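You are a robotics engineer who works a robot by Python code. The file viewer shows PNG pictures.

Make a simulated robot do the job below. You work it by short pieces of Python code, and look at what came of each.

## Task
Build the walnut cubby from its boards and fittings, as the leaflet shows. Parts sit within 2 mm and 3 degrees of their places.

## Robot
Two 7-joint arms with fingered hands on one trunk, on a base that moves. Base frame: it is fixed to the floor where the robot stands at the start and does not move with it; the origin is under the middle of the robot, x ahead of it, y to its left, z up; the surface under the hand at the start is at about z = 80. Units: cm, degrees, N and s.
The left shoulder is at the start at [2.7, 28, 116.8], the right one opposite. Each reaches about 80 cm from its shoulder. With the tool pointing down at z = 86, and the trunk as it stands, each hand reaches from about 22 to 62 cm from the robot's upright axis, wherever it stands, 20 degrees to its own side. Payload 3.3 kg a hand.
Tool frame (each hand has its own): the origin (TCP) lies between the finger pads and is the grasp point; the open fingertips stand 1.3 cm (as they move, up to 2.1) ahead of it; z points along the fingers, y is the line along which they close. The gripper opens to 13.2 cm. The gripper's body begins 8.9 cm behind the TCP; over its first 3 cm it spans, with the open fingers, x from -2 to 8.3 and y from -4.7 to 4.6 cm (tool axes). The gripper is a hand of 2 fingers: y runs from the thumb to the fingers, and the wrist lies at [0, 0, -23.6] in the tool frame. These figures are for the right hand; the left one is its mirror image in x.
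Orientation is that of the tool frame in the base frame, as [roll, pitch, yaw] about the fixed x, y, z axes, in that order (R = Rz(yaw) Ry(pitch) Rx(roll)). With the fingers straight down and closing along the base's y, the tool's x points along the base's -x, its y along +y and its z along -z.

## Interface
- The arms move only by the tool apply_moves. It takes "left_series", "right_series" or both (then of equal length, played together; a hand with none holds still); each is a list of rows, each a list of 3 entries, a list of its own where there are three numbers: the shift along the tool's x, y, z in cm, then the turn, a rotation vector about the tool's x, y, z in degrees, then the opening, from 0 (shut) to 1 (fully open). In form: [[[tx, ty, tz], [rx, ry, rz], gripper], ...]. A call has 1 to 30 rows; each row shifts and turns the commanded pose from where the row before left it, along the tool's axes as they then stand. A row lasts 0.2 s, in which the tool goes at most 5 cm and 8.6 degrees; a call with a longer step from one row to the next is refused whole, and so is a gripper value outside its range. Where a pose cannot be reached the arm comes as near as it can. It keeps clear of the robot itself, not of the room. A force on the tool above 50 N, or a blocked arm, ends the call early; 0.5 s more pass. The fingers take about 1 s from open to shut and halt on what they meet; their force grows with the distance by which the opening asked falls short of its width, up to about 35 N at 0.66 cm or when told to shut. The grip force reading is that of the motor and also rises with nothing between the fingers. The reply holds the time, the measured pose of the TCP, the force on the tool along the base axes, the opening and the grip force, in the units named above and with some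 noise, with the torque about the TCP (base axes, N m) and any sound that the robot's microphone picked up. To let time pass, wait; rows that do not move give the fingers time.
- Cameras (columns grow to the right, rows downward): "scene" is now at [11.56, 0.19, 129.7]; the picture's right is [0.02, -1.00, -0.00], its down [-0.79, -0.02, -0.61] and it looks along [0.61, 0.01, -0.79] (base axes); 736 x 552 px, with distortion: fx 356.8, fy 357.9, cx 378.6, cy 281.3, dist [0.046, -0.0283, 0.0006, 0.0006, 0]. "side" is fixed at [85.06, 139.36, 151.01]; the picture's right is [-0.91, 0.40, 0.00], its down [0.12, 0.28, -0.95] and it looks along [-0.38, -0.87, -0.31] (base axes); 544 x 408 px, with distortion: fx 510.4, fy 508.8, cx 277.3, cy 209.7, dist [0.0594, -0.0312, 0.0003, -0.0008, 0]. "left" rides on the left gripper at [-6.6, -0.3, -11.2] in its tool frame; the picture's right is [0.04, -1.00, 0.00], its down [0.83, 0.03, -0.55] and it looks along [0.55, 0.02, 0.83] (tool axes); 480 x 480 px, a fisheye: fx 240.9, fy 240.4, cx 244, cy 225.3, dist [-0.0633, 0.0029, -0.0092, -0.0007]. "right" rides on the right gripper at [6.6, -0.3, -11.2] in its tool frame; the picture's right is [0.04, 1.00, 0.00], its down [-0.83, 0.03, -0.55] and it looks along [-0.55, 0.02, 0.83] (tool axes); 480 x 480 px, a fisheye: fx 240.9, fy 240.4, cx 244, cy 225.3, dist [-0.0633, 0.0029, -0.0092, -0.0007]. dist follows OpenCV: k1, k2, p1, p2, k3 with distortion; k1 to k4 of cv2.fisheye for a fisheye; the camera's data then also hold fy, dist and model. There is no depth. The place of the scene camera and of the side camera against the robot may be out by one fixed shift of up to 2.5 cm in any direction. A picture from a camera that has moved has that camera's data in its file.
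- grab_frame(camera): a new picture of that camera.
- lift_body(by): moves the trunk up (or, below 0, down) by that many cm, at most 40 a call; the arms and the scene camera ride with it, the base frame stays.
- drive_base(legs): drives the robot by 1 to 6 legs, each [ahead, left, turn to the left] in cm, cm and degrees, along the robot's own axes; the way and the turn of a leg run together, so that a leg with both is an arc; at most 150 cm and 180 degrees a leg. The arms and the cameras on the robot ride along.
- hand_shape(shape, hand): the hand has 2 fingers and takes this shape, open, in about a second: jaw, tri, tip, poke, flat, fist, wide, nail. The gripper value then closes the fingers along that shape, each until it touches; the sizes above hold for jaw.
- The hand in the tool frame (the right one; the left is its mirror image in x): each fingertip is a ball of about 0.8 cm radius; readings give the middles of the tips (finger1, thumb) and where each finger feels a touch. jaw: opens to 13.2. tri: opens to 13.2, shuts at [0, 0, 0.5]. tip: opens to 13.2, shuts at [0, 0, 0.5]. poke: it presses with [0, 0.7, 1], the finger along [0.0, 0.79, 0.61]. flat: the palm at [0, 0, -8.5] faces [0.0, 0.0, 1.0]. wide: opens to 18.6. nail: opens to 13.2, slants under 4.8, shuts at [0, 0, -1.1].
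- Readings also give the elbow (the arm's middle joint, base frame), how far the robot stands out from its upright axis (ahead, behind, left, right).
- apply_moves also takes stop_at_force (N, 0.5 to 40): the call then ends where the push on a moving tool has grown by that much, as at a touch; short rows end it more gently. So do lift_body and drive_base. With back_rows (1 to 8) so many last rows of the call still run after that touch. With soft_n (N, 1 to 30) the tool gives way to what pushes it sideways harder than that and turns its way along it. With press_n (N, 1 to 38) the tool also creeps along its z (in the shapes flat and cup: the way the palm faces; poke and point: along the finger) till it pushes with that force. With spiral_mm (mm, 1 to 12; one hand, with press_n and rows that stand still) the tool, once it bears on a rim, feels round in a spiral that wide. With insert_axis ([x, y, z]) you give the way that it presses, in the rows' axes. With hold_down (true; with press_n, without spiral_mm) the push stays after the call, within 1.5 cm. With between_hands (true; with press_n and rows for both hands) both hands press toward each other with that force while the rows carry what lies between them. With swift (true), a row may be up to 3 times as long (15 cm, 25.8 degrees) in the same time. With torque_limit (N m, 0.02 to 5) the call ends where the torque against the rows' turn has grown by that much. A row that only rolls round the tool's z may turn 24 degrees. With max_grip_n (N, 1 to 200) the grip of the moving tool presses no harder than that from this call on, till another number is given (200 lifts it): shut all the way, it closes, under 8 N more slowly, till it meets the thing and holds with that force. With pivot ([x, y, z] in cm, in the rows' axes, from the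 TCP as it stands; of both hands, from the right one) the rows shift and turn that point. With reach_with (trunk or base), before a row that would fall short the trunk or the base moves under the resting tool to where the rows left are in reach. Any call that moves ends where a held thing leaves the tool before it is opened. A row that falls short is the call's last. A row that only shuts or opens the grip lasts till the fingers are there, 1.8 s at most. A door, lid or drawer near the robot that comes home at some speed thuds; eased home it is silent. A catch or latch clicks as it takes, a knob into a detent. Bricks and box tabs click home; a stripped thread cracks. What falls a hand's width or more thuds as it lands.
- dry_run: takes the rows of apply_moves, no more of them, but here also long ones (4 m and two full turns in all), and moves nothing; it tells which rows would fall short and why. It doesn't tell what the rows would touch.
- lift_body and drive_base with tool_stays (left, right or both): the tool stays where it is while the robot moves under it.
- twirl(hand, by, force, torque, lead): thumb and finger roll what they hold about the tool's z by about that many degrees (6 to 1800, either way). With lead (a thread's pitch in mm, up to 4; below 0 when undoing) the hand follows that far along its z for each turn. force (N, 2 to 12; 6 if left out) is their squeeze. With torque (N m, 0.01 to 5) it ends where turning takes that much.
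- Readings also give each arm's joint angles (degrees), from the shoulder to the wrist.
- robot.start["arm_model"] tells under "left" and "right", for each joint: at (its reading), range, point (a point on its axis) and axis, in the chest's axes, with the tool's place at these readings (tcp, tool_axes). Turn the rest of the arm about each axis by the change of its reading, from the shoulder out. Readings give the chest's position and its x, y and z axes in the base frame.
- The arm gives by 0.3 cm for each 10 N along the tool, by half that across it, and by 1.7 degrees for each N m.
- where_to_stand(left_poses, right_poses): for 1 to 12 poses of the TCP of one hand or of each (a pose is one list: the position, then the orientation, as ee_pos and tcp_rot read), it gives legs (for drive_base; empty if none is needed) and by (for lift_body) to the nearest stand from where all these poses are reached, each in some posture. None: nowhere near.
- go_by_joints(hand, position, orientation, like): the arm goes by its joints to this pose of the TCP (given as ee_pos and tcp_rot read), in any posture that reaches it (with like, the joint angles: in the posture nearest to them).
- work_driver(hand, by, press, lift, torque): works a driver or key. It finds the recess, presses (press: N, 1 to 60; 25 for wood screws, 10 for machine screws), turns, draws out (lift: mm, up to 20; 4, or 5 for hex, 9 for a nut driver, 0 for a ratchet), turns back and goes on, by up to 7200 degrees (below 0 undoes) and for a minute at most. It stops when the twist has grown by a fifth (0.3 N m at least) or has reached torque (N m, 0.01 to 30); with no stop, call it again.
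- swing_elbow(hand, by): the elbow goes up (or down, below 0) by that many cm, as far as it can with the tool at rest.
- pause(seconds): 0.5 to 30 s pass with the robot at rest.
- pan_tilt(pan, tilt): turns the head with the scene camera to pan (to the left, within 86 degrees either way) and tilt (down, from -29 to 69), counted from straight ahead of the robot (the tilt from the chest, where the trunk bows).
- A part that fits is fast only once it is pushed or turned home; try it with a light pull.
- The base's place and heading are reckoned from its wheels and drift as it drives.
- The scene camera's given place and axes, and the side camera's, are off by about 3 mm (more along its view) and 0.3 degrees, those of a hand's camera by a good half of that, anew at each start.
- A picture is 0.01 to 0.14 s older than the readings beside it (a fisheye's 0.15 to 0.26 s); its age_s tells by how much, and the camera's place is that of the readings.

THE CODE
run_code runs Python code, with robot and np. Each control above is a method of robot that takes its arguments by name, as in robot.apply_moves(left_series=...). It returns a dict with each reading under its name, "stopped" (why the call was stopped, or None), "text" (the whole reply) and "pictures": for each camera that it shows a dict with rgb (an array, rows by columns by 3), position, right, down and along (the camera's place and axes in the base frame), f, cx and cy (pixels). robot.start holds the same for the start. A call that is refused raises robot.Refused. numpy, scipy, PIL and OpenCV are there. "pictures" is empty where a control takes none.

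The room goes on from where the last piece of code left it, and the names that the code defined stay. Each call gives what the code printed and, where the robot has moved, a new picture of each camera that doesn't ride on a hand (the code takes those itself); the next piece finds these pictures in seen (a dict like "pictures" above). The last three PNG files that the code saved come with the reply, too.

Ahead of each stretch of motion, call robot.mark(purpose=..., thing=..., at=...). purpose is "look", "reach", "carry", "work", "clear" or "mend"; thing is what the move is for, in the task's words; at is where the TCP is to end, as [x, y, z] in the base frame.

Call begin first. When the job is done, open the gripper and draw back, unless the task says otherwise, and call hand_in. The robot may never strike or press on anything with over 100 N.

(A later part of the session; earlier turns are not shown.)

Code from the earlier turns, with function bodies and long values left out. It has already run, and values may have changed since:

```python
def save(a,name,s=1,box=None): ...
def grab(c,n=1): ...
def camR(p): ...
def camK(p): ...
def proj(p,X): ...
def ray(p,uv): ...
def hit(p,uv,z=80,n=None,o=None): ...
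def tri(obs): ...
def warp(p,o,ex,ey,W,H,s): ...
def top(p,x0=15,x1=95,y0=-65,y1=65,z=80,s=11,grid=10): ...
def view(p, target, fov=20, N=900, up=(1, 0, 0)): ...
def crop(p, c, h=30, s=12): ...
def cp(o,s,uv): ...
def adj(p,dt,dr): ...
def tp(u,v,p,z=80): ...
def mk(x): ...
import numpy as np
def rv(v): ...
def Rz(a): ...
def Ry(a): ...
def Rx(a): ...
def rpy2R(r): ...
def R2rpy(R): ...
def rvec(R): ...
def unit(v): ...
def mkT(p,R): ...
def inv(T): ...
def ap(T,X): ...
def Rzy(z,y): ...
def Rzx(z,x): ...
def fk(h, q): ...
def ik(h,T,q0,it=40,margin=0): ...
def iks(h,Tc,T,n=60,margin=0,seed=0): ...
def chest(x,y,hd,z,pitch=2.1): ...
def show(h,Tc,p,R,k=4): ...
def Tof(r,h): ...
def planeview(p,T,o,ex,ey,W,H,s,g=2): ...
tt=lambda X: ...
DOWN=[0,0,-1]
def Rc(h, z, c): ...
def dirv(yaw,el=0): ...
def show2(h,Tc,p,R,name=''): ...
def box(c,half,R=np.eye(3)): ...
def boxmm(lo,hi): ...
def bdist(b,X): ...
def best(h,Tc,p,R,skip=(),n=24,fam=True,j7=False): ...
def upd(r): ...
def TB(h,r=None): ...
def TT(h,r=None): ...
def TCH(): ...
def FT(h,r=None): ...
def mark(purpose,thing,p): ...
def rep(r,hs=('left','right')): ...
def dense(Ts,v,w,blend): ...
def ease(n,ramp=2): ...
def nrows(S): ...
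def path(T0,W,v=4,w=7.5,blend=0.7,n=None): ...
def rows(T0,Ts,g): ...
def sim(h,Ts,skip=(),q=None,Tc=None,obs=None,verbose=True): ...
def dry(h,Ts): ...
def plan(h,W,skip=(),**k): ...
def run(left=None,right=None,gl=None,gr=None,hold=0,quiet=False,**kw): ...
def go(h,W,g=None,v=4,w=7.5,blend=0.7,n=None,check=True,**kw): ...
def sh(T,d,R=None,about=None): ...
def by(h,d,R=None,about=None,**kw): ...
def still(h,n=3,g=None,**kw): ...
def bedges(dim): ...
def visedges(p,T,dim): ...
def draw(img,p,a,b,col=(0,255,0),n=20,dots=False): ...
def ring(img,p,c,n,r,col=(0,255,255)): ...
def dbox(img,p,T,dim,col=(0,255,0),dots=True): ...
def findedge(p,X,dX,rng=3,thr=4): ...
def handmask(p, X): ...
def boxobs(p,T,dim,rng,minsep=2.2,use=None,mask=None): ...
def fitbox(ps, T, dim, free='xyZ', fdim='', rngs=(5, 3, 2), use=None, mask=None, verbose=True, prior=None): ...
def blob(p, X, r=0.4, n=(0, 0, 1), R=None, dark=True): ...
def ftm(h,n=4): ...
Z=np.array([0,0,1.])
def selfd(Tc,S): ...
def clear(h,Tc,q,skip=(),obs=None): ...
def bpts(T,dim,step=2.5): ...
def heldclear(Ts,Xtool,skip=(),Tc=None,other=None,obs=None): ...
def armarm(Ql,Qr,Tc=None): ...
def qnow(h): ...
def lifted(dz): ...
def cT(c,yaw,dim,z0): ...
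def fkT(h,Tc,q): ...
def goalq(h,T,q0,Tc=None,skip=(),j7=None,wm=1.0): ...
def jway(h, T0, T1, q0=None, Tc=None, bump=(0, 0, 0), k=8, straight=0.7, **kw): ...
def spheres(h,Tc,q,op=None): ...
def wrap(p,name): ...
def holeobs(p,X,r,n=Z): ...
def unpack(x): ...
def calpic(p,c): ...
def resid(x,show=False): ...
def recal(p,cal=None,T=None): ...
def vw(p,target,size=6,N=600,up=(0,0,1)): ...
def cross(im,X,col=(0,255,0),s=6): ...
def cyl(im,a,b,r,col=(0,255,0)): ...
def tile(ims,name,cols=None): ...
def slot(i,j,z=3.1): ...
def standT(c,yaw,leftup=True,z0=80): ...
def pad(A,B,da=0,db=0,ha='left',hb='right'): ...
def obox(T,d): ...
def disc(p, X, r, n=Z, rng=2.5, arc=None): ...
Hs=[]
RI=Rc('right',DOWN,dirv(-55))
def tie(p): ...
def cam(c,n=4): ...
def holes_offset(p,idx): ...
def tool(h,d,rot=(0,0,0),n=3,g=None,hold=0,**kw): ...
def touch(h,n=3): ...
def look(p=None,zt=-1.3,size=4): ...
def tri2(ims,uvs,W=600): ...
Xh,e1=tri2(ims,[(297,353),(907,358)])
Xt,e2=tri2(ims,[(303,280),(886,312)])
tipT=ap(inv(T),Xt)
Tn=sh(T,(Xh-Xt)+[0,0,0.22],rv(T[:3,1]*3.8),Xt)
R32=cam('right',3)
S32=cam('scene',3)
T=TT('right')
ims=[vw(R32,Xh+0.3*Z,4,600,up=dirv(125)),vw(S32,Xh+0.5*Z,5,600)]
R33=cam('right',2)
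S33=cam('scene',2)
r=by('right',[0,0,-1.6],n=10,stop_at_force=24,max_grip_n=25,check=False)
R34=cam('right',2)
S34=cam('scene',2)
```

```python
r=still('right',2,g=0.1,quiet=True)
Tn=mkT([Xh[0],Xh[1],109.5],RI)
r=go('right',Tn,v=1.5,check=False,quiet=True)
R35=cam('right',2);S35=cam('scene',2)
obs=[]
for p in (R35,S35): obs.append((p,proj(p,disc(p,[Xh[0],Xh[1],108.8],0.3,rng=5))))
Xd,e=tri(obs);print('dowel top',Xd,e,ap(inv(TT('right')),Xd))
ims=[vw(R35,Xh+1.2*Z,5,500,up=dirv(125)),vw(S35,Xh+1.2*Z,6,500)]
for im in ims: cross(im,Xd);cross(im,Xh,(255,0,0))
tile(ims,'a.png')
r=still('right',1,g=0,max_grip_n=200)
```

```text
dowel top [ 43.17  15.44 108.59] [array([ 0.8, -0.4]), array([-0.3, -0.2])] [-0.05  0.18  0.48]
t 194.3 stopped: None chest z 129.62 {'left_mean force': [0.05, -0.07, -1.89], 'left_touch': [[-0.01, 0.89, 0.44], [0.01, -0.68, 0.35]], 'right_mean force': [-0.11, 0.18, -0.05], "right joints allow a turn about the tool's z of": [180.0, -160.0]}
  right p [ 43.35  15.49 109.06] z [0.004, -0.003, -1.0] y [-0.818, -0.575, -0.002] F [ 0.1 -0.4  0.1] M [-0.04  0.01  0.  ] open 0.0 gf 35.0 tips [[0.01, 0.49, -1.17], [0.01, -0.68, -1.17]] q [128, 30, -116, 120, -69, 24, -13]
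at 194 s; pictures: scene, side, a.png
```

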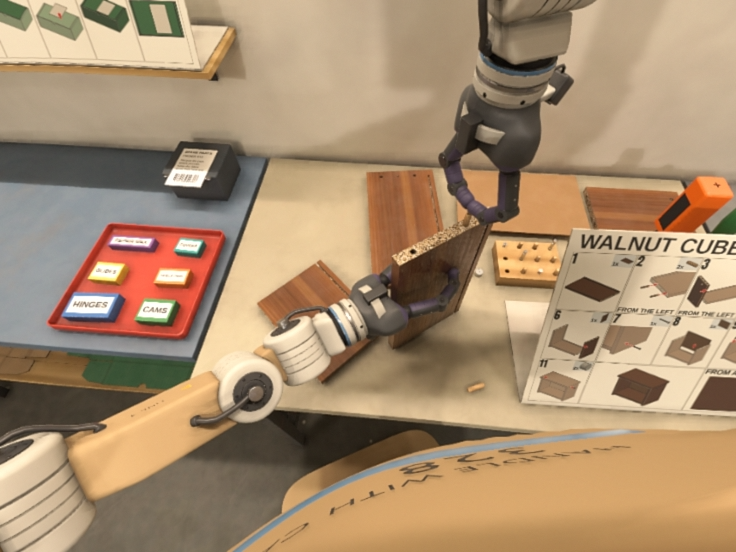

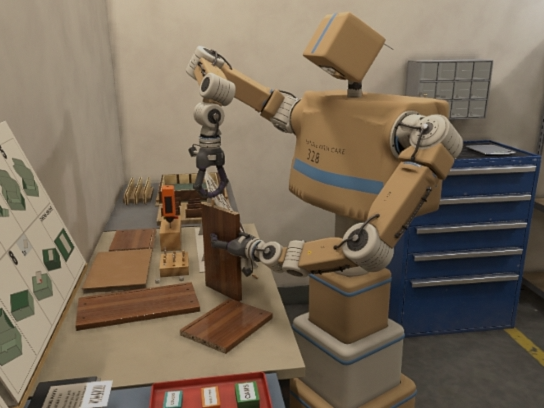

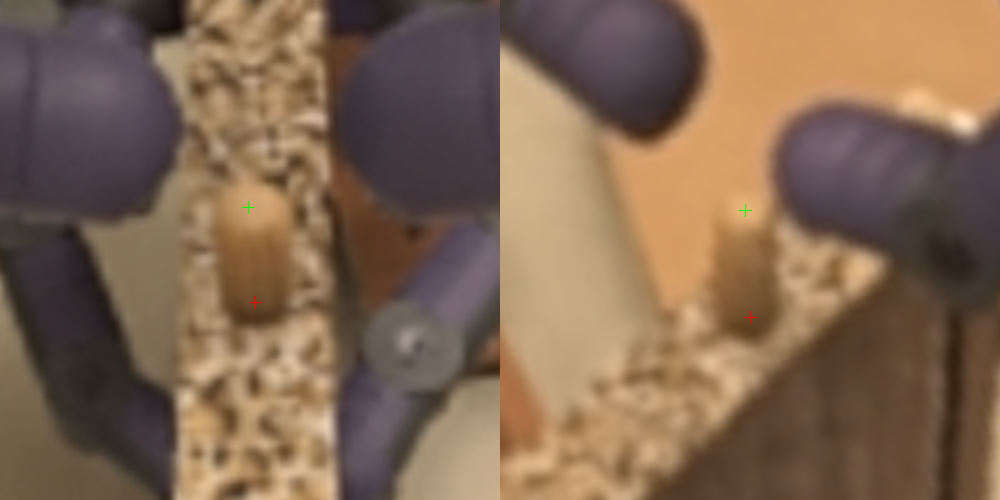

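```python
r=tool('right',[-0.05,0.2,0.3],n=2,quiet=True)
r=still('right',10,press_n=30);rep(r,'left')
R36=cam('right',2);S36=cam('scene',2)
tile([vw(R36,Xh+0.5*Z,5,500,up=dirv(125)),vw(S36,Xh+0.8*Z,6,500)],'a.png')
```

```text
t 197.3 stopped: None chest z 129.74 {'left_mean force': [1.89, 0.07, -2.61], 'left_touch': [[0.0, 0.89, 0.45], [-0.05, -0.68, 0.48]], 'right_mean force': [-0.53, -2.37, 21.78], "right joints allow a turn about the tool's z of": [180.0, -160.0]}
  right p [ 43.37  15.37 107.7 ] z [0.006, 0.0, -1.0] y [-0.818, -0.575, -0.005] F [-0.3 -4.  28.4] M [ 0.03 -0.04 -0.03] open 0.0 gf 34.7 tips [[-0.03, 0.64, -1.39], [-0.03, -0.52, -1.46]] q [125, 31, -116, 121, -68, 21, -13]
t 197.3 stopped: None chest z 129.74 {'left_mean force': [1.89, 0.07, -2.61], 'left_touch': [[0.0, 0.89, 0.45], [-0.05, -0.68, 0.48]], 'right_mean force': [-0.53, -2.37, 21.78], "right joints allow a turn about the tool's z of": [180.0, -160.0]}
  left p [42.48 16.64 97.95] z [0.579, -0.815, -0.006] y [-0.815, -0.579, 0.034] F [ 3.   0.4 -3.1] M [-0.01 -0.04 -0.04] open 1.33 gf 35.4 tips [[0.03, 1.4, 0.39], [0.0, -1.11, 0.43]] q [40, 2, -90, 71, 8, 14, -46]
at 197 s; pictures: scene, side, a.png
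```

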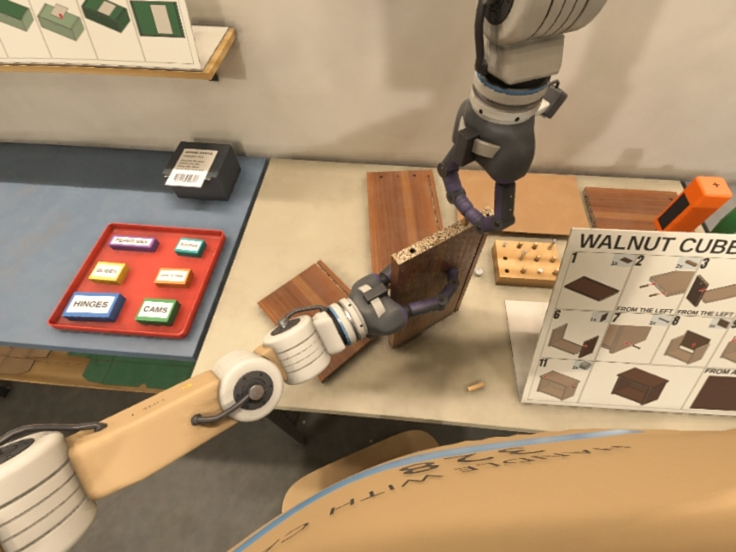

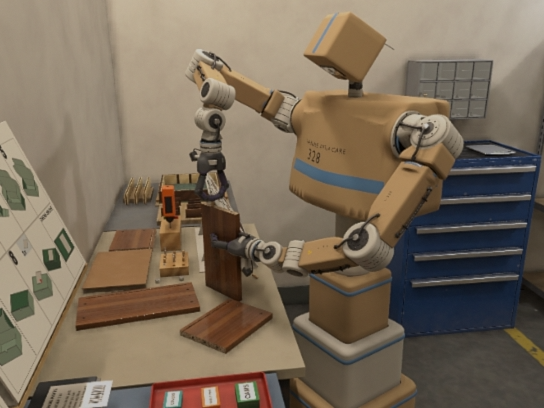

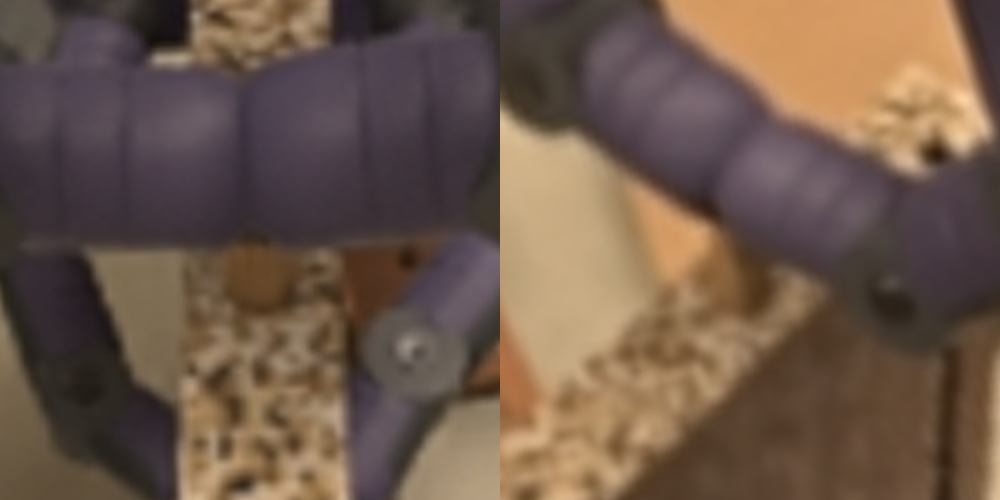

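```python
r=still('right',8,press_n=36)
r=still('right',6,press_n=36)
R36=cam('right',2);S36=cam('scene',2)
tile([vw(R36,Xh+0.5*Z,5,500,up=dirv(125)),vw(S36,Xh+0.8*Z,6,500)],'a.png')
```

```text
t 199.1 stopped: None chest z 129.74 {'left_mean force': [2.8, 0.07, -3.04], 'left_touch': [[-0.05, 0.91, 0.41], [-0.07, -0.69, 0.41]], 'right_mean force': [-0.74, -3.66, 32.24], "right joints allow a turn about the tool's z of": [180.0, -160.0]}
  right p [ 43.31  15.57 107.27] z [0.005, 0.002, -1.0] y [-0.818, -0.575, -0.005] F [ 0.2 -3.5 33.1] M [ 0.03 -0.01 -0.02] open 0.18 gf 34.9 tips [[-0.01, 0.66, -1.49], [0.02, -0.5, -1.53]] q [125, 30, -117, 121, -68, 20, -13]
t 200.5 stopped: None chest z 129.74 {'left_mean force': [3.09, 0.3, -3.3], 'left_touch': [[-0.02, 0.94, 0.46], [0.01, -0.7, 0.41]], 'right_mean force': [-1.04, -3.93, 35.04], "right joints allow a turn about the tool's z of": [180.0, -160.0]}
  right p [ 43.34  15.55 107.26] z [0.007, 0.003, -1.0] y [-0.818, -0.575, -0.007] F [ 0.4 -4.  34.9] M [ 0.02  0.03 -0.03] open 0.2 gf 34.8 tips [[-0.01, 0.66, -1.49], [0.02, -0.5, -1.53]] q [125, 30, -117, 121, -68, 20, -13]
at 201 s; pictures: scene, side, a.png
```

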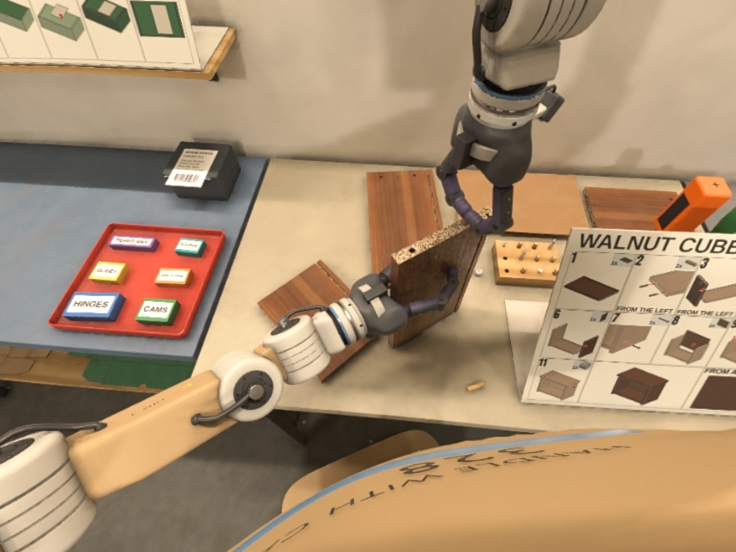

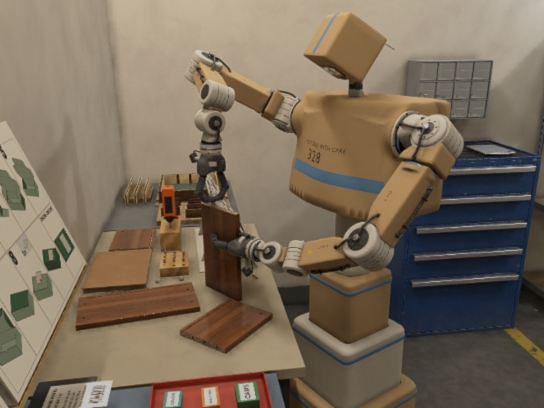

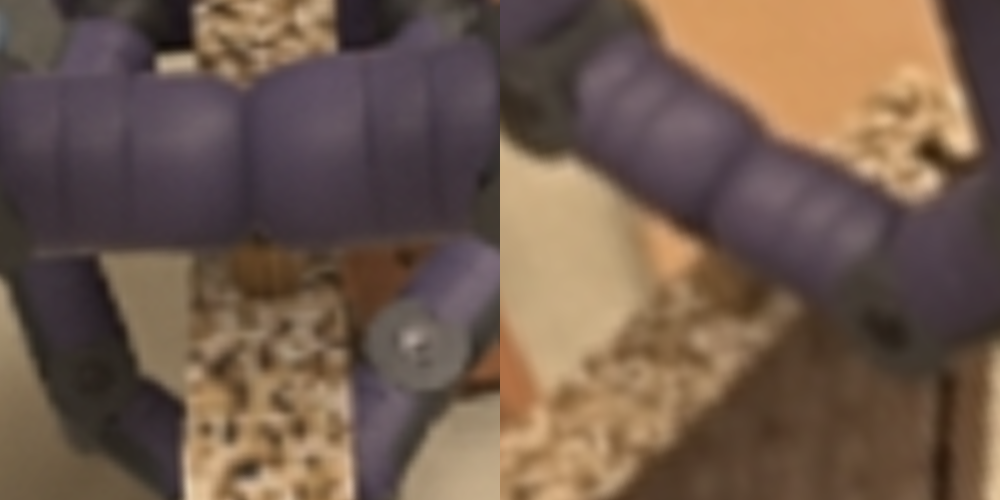

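```python
r=tool('right',[0,0,0.3],n=3,hold=4)
r=tool('right',[0,0,0.1],n=1,hold=4)
```

```text
t 202.4 stopped: None chest z 129.74 {'left_mean force': [3.08, 0.34, -3.62], 'left_touch': [[0.06, 0.94, 0.38], [0.02, -0.8, 0.42]], 'right_mean force': [-0.99, -3.82, 35.41], 'right_touch': [None, [0.01, 0.07, -1.09]], "right joints allow a turn about the tool's z of": [180.0, -160.0]}
  right p [ 43.27  15.54 106.82] z [0.011, 0.003, -1.0] y [-0.819, -0.574, -0.01] F [-1.3 -3.6 32.8] M [ 0.04 -0.05  0.  ] open 0.7 gf 20.9 tips [[0.0, 0.62, -1.64], [0.04, -0.55, -1.78]] q [124, 30, -117, 121, -68, 20, -12]
t 203.5 stopped: None chest z 129.74 {'left_mean force': [3.34, 0.11, -4.07], 'left_touch': [[-0.01, 0.9, 0.44], [-0.01, -0.73, 0.3]], 'right_mean force': [-1.27, -2.45, 34.52], 'right_touch': [None, [-0.08, 0.03, -1.27]], "right joints allow a turn about the tool's z of": [180.0, -160.0]}
  right p [ 43.21  15.53 106.77] z [0.01, 0.005, -1.0] y [-0.819, -0.574, -0.01] F [-0.5 -1.5 34.3] M [ 0.08 -0.06  0.  ] open 0.94 gf 5.3 tips [[-0.01, 0.56, -1.83], [0.02, -0.64, -1.86]] q [124, 31, -117, 121, -68, 19, -12]
at 204 s; pictures: scene, side
```

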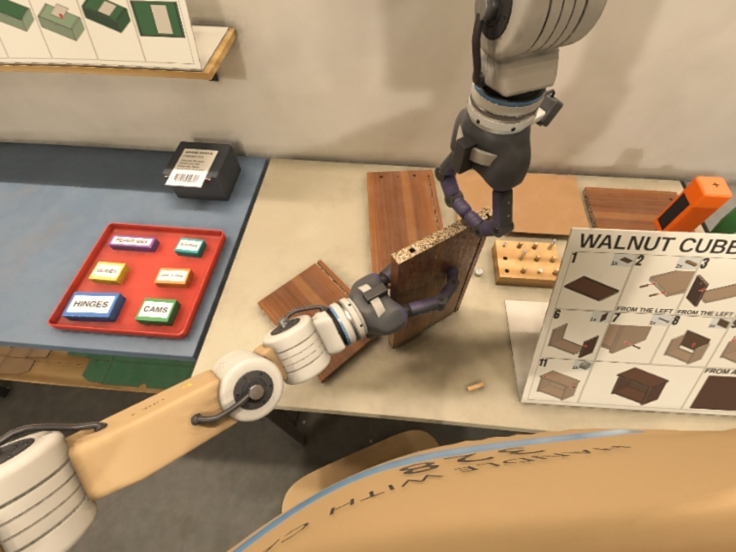

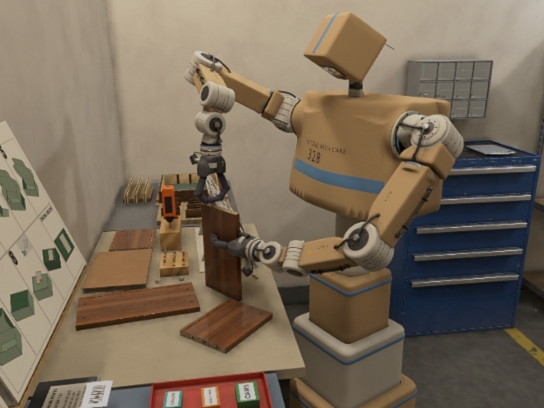

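```python
mark("clear","dowel",Xh+[0,0,4])
r=by('right',[0,0,4.2],g=0.15,v=1.5,hold=3,check=False)
R37=cam('right',3);S37=cam('scene',3)
obs=[(p,proj(p,disc(p,[Xh[0],Xh[1],107.7],0.3,rng=4))) for p in (R37,S37)];Xd,e=tri(obs);print('dowel top',Xd,e)
obs=[(p,proj(p,blob(p,Hs[1]-0.15*Z,0.4,R=0.62))) for p in (R37,S37)];Xh2,e=tri(obs);print('hole 2',Xh2,e)
ims=[vw(R37,Xh+0.6*Z,4,500,up=dirv(125)),vw(S37,Xh+0.6*Z,4,500),vw(R37,Xh2,5,500,up=dirv(125))]
for im in ims: cross(im,Xd);cross(im,Xh,(255,0,0));cross(im,Xh2,(255,0,0))
tile(ims,'a.png')
```

```text
t 205.2 stopped: None chest z 129.56 {'left_mean force': [0.27, -0.17, -2.45], 'left_touch': [[-0.03, 0.9, 0.39], [0.02, -0.7, 0.4]], 'right_mean force': [0.09, 0.35, 0.16], "right joints allow a turn about the tool's z of": [180.0, -160.0]}
  right p [ 43.08  15.42 109.75] z [0.004, -0.006, -1.0] y [-0.817, -0.576, 0.0] F [-0.4  0.3 -0.3] M [ 0.01 -0.01 -0.04] open 2.03 gf 0.0 tips [[0.04, 1.77, -1.01], [0.02, -1.99, -1.12]] q [128, 31, -114, 121, -71, 25, -13]
dowel top [ 43.18  15.41 107.84] [array([-0.3,  0.1]), array([0.1, 0.1])]
hole 2 [ 38.59  21.97 106.72] [array([-0.1,  0.1]), array([0.1, 0.1])]
at 205 s; pictures: scene, side, a.png
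```

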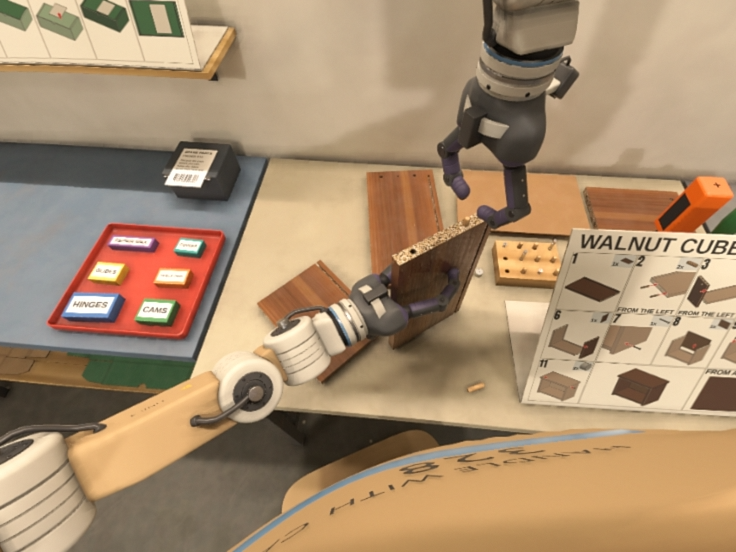

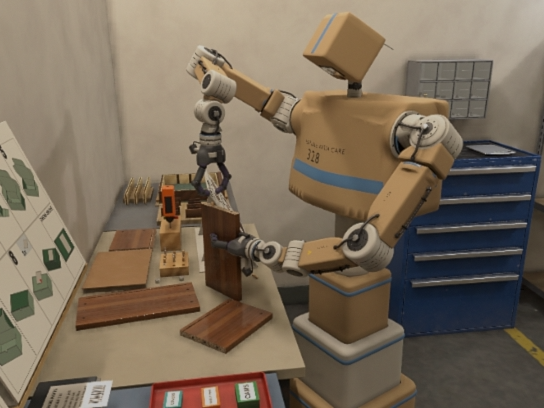

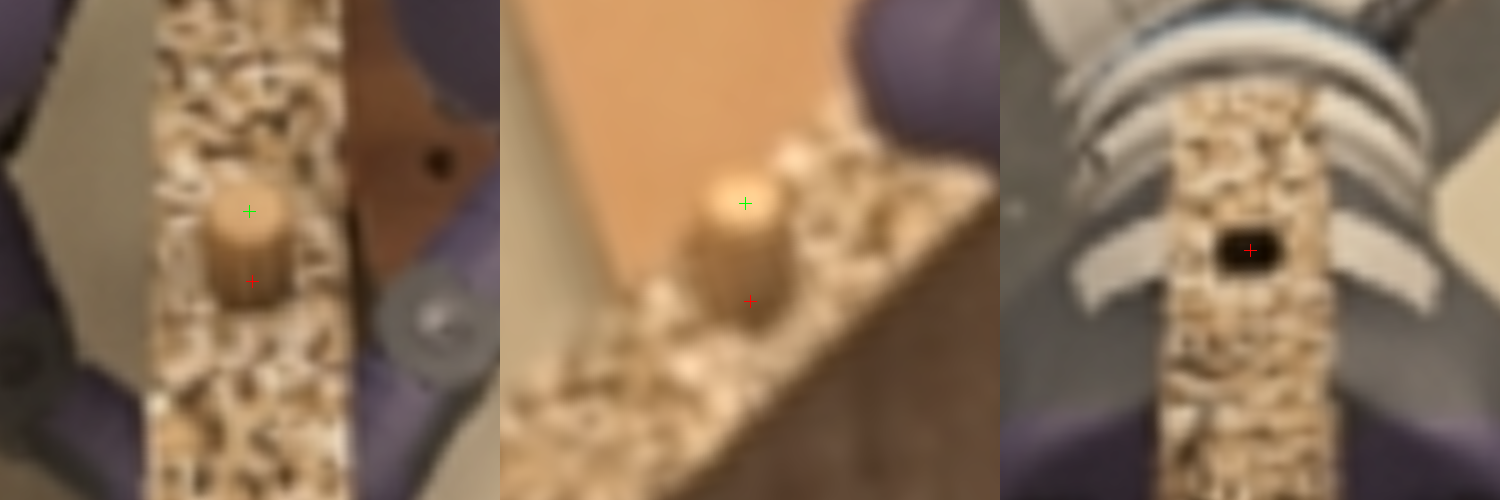

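```python
lib=r'''
def dowel_in_tool(p,i,j):
    T=p['TR'];X=disc(p,slot(i,j,4.4),0.3,rng=4.5)
    return ap(inv(T),X)
def pick_check(i,j):
    p=cam('right',2);t=dowel_in_tool(p,i,j);print('top in tool',t)
    im=vw(p,slot(i,j,3.8),7,450,up=-p['TR'][:3,0]);cross(im,ap(p['TR'],t));cross(im,slot(i,j),(255,0,0));return t,im
def grip_dowel(t):
    d=np.array([t[0]-0.04,t[1],0])
    if np.abs(d).max()>0.07: tool('right',d*[1,0.7,0],n=2,quiet=True)
    r=still('right',1,g=0,max_grip_n=10,quiet=True);r=upd(robot.pause(seconds=0.7));print('touch',r.get('right_touch'),r['right_opening'],r['right_grip_force']);return r
'''
open('lib10.py','w').write(lib);exec(lib)
i,j=0,1;RN=Rc('right',DOWN,dirv(-48))
mark("reach","dowel",slot(i,j,3.2))
T0=TT('right')
Ts=path(T0,[mkT([51,7,111.5],RI),mkT(slot(i,j,22)+[0.5,2,0],RN),mkT(slot(i,j,5.0),RN)],v=4);sim('right',Ts,skip=('block',))
r=run(right=Ts,hold=1)
t,im1=pick_check(i,j)
save(im1,'a.png')
```

```text
sim right n 12 err 0.0@2 clear 3.3 leaf@11 margin 8 j5@3 qend [  96.   50. -138.   95.  -46.    0.  -64.]
t 208.6 stopped: None chest z 129.33 {'left_touch': [[0.05, 0.89, 0.44], [-0.03, -0.69, 0.43]], "right joints allow a turn about the tool's z of": [250.0, -110.0]}
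  right p [52.57 -1.29 85.13] z [-0.0, -0.0, -1.0] y [-0.747, -0.665, 0.0] F [-0.3  0.  -0.3] M [0.01 0.   0.02] open 2.01 gf 0.0 tips [[0.04, 1.77, -1.01], [0.02, -1.99, -1.12]] q [90, 55, -125, 95, -55, -3, -68]
top in tool [-0.21 -0.09  0.73]
at 209 s; pictures: scene, side, a.png
```

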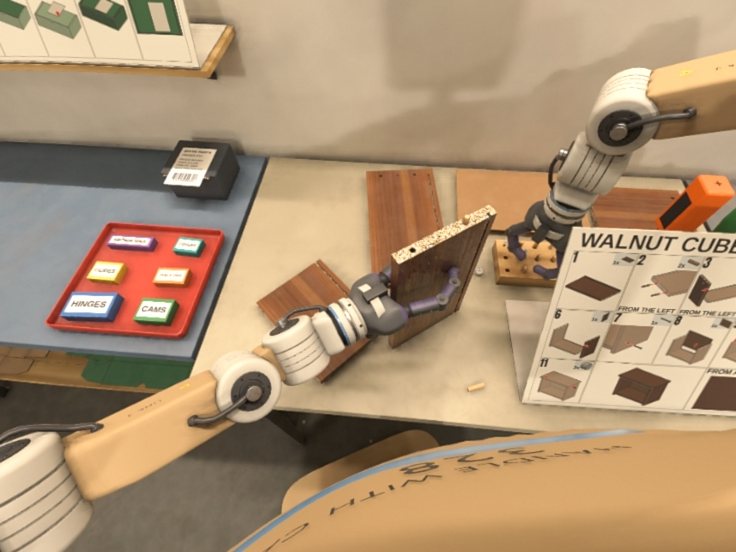

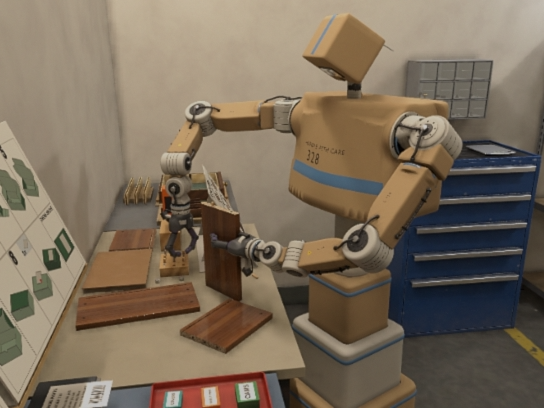

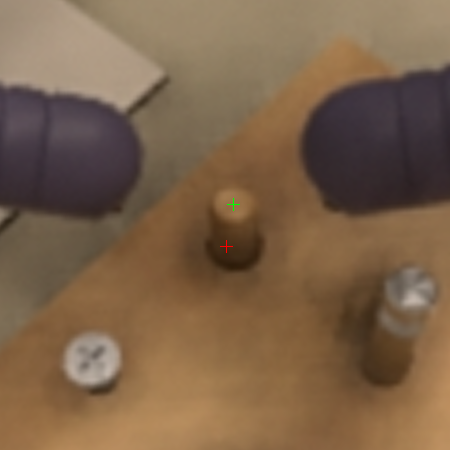

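```python
r=tool('right',[t[0]-0.04,t[1],1.9],n=6,stop_at_force=3)
t,im1=pick_check(i,j)
r=grip_dowel(t)
im2=look();tile([im1['rgb'][25:425,25:425],im2],'a.png')
```

```text
t 210.1 stopped: None chest z 129.33 {'left_touch': [[0.03, 0.88, 0.42], [-0.05, -0.66, 0.44]], "right joints allow a turn about the tool's z of": [250.0, -110.0]}
  right p [52.46 -0.96 83.06] z [-0.0, -0.0, -1.0] y [-0.747, -0.665, 0.0] F [-0.6  0.2  0. ] M [-0.01 -0.02  0.  ] open 2.01 gf 0.1 tips [[0.04, 1.77, -1.01], [0.02, -1.99, -1.12]] q [86, 53, -125, 92, -52, -4, -68]
top in tool [ 0.26  0.15 -1.34]
touch [[-0.06, 0.31, -0.86], [-0.09, -0.58, -1.07]] 0.46 9.6
top in tool [-0.08 -0.07 -1.3 ] 213.1
at 214 s; pictures: scene, side, a.png
```

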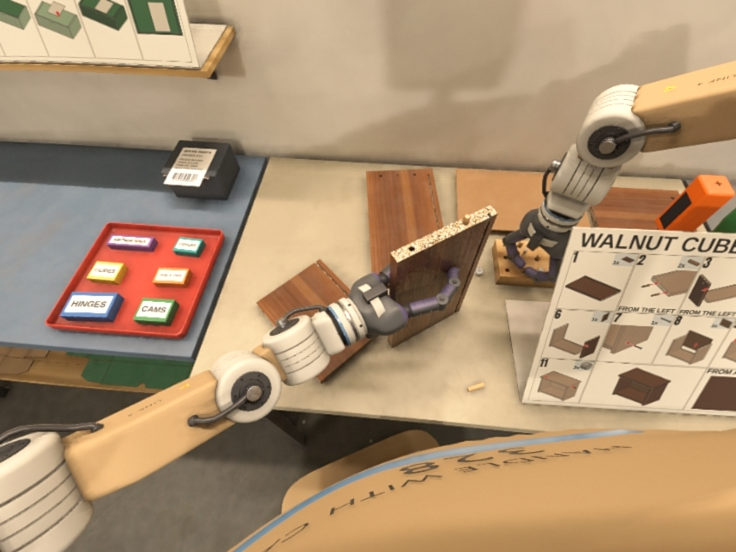

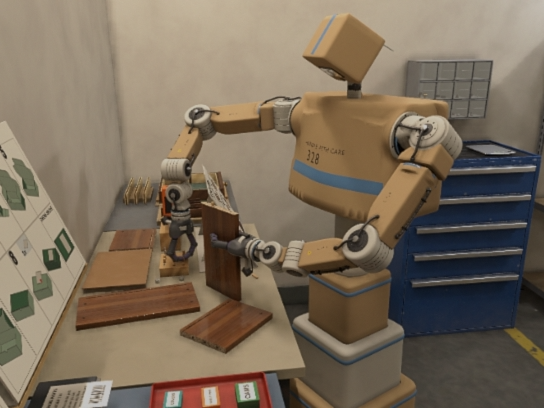

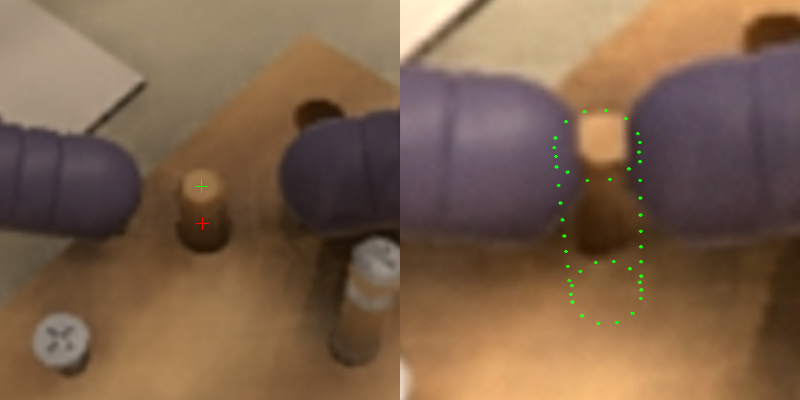

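```python
mark("carry","dowel",Xh2+[0,0,2])
r=by('right',[0,0,1.0],n=3,hold=2,check=False,quiet=True);print(r.get('right_touch'))
tc=r.get('right_touch')
if tc and None not in tc and abs(tc[0][0]+tc[1][0])/2<0.17:
    Tpre=mkT(Xh2+[0,0,2.5],RI);T0=TT('right')
    Ts=path(T0,[sh(T0,[0,0,3]),sh(T0,[0,1.5,16]),mkT([51,7,112],RI),sh(Tpre,[0,0,2.5]),Tpre],v=3);sim('right',Ts,skip=('block',))
    r=run(right=Ts,hold=3)
    R38=cam('right',3);S38=cam('scene',3);T=TT('right')
    ims=[vw(R38,Xh2+0.5*Z,5,600,up=dirv(125)),vw(S38,Xh2+Z,6,600)]
    tile(ims,'a.png')
```

```text
[[-0.02, 0.31, -0.88], [0.02, -0.48, -1.11]]
sim right n 19 err 0.0@10 clear 3.3 leaf@6 margin 1 j5@10 qend [ 121.   18. -103.  116.  -74.   24.   -2.]
t 219.4 stopped: None chest z 129.65 {'left_mean force': [0.24, -0.64, -1.3], 'left_touch': [[0.06, 0.95, 0.43], [0.01, -0.73, 0.37]], 'right_mean force': [-0.17, 0.19, 0.13], 'right_touch': [[-0.07, 0.32, -0.89], [0.1, -0.48, -1.02]], "right joints allow a turn about the tool's z of": [170.0, -170.0]}
  right p [ 38.56  21.93 109.42] z [-0.002, 0.0, -1.0] y [-0.816, -0.578, 0.002] F [ 0.2 -0.1 -0.1] M [-0.03  0.02  0.01] open 0.39 gf 9.8 tips [[0.03, 0.81, -1.19], [0.03, -1.14, -1.19]] q [126, 18, -109, 118, -67, 26, 0]
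at 219 s; pictures: scene, side, a.png
```

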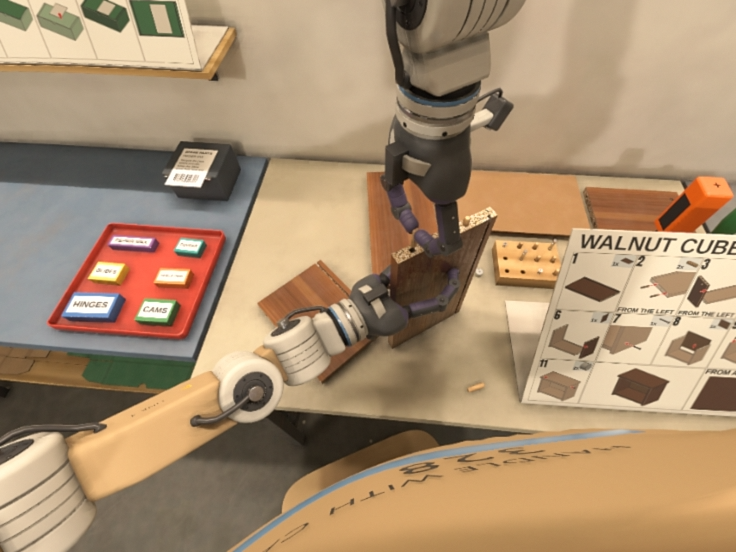

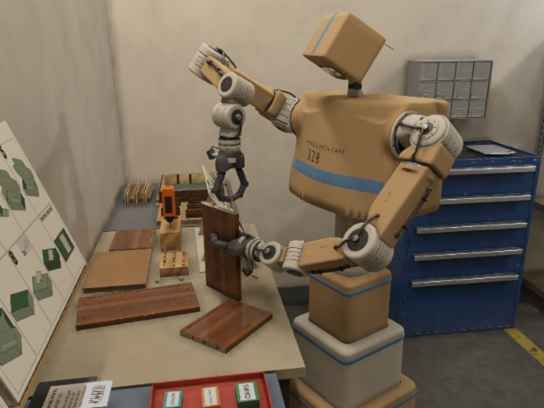

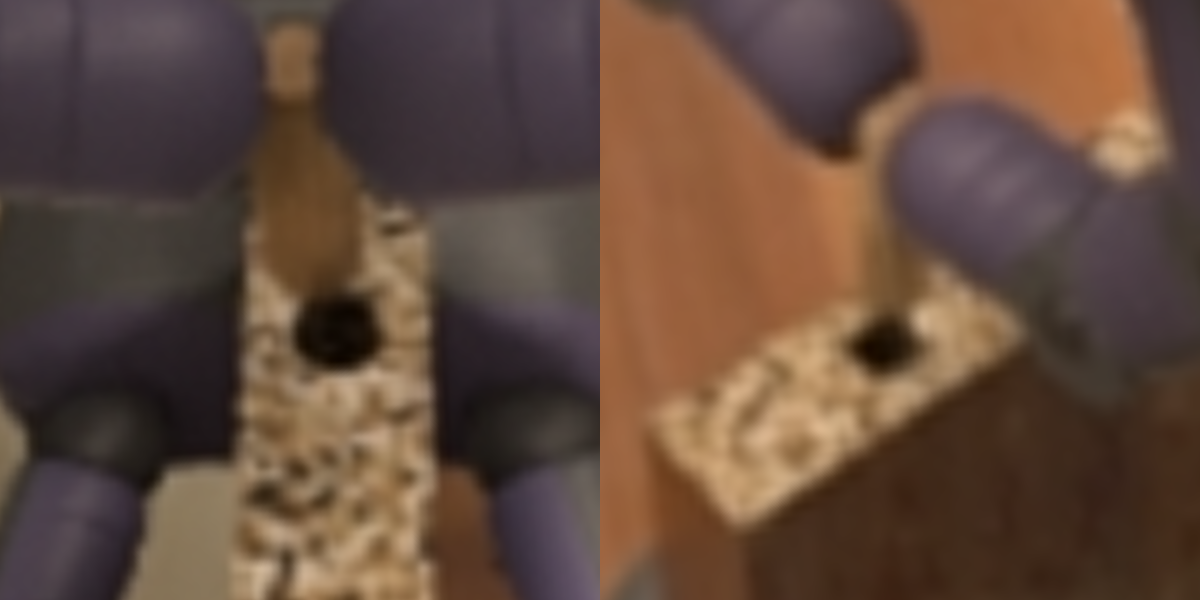

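```python
Xh_,e1=tri2(ims,[(337,331),(884,345)]);Xt,e2=tri2(ims,[(313,268),(893,290)])
print(Xh_,e1,Xt,e2);print('hole',ap(inv(T),Xh_),'tip',ap(inv(T),Xt),'diff tool',T[:3,:3].T@(Xh_-Xt))
d=Xh_-Xt;d[2]=max(d[2],-1.0)+0.22
r=by('right',d,n=3,hold=2,check=False)
R39=cam('right',3);S39=cam('scene',3);T=TT('right')
ims=[vw(R39,Xh_+0.3*Z,4,500,up=dirv(125)),vw(S39,Xh_+0.5*Z,5,500)]
tile(ims,'a.png')
```

```text
[ 38.84  22.11 106.66] [array([-0.9,  0.6]), array([-0.8, -0.3])] [ 38.68  22.04 107.78] [array([-0.8,  0.5]), array([-0.7, -0.3])]
hole [ 0.02 -0.34  2.76] tip [-0.01 -0.16  1.64] diff tool [ 0.03 -0.18  1.12]
t 221.1 stopped: None chest z 129.65 {'left_mean force': [0.03, -0.25, -1.5], 'left_touch': [[0.0, 0.95, 0.38], [0.03, -0.65, 0.44]], 'right_mean force': [0.02, -0.11, -0.04], 'right_touch': [[-0.04, 0.23, -0.87], [-0.03, -0.5, -1.01]], "right joints allow a turn about the tool's z of": [170.0, -170.0]}
  right p [ 38.63  21.94 108.74] z [-0.002, 0.0, -1.0] y [-0.816, -0.578, 0.002] F [-0.7 -0.3  0. ] M [0.03 0.04 0.  ] open 0.39 gf 9.8 tips [[0.03, 0.81, -1.19], [0.03, -1.14, -1.19]] q [124, 18, -110, 118, -67, 24, 0]
at 221 s; pictures: scene, side, a.png
```

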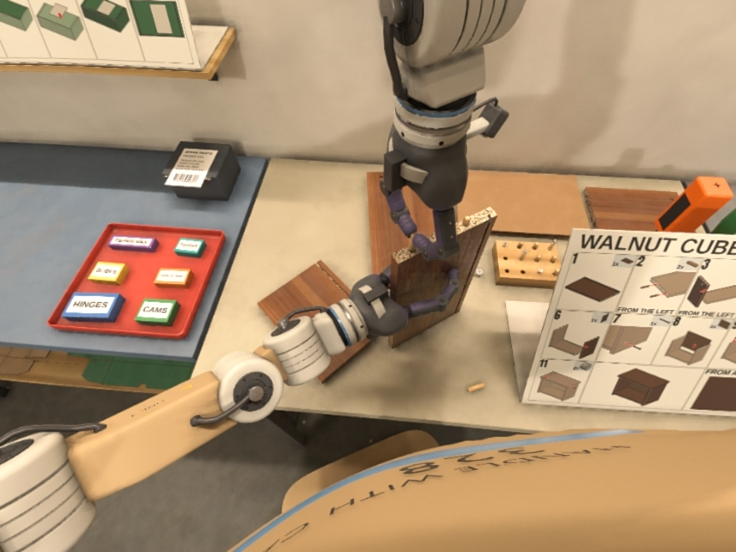

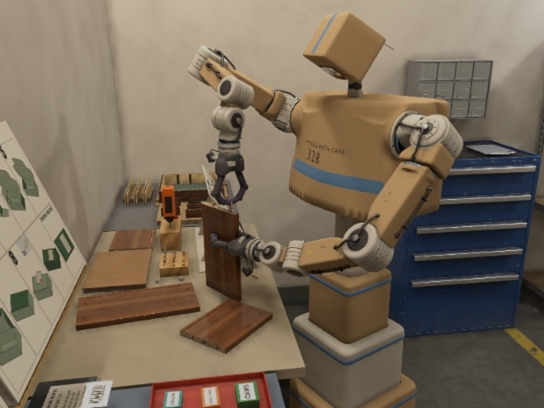

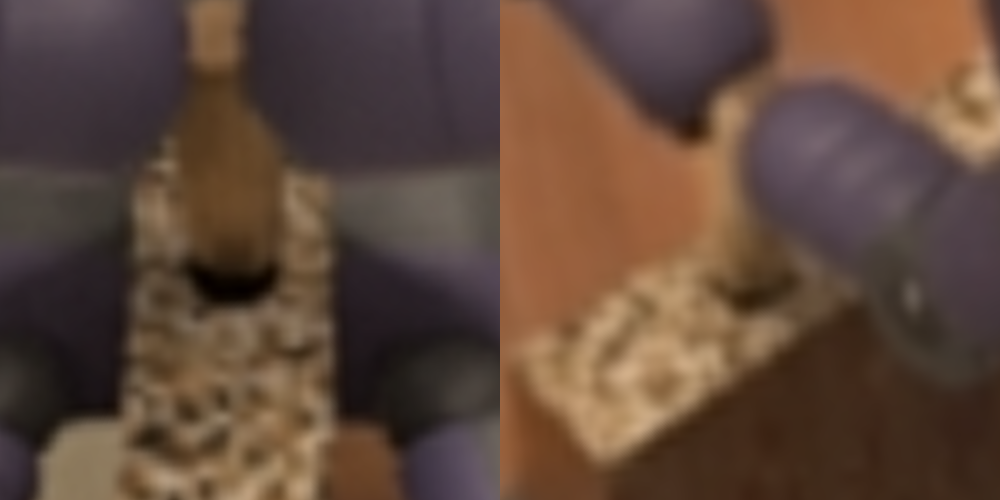

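```python
lib=r'''
def start_dowel(X):
    z0=TT('right')[2,3];mark("work","dowel",X+[0,0,0.8])
    r=by('right',[0,0,-1.5],n=7,stop_at_force=10,check=False,quiet=True)
    print('went',round(z0-TT('right')[2,3],2),FT('right')[0].round(1),r['stopped'] and 'stopped',r.get('right_touch'));return z0-TT('right')[2,3]
def seat_dowel(X,R):
    still('right',2,g=0.1,quiet=True)
    T=TT('right');go('right',mkT([T[0,3],T[1,3],X[2]+2.9],R),v=1.5,hold=2,check=False,quiet=True)
    ps=(cam('right',2),cam('scene',2));T=TT('right')
    Xd=disc(ps[0],[X[0],X[1],X[2]+2.2],0.3,rng=5);Xb=ap(inv(T),Xd);print('top in tool',Xb)
    ims=[vw(ps[0],X+1.2*Z,5,400,up=-T[:3,0]),vw(ps[1],X+1.2*Z,6,400)]
    for im in ims: cross(im,Xd)
    return ims,Xb
def press_dowel(X,dy):
    still('right',1,g=0,max_grip_n=200,quiet=True)
    Ts=path(TT('right'),[TT('right')@mkT([0,dy,0.3],np.eye(3))],n=2)
    r=run(right=Ts,hold=14,press_n=34,quiet=True);T=TT('right');tz=np.mean([t[2] for t in r['right_fingertips']])
    print('F',FT('right')[0].round(1),'proud about',round(T[2,3]-tz-0.92-X[2],2))
'''
open('lib11.py','w').write(lib);exec(lib)
if start_dowel(Xh_)>0.65:
    ims,Xb=seat_dowel(Xh_,RI);tile(ims,'a.png')
```

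```text
went 1.09 [ 0.2 -0.3  3.4] stopped [[0.08, 0.3, -0.87], [-0.04, -0.45, -1.04]]
top in tool [-0.22  0.01  0.8 ]
at 226 s; pictures: scene, side, a.png
```

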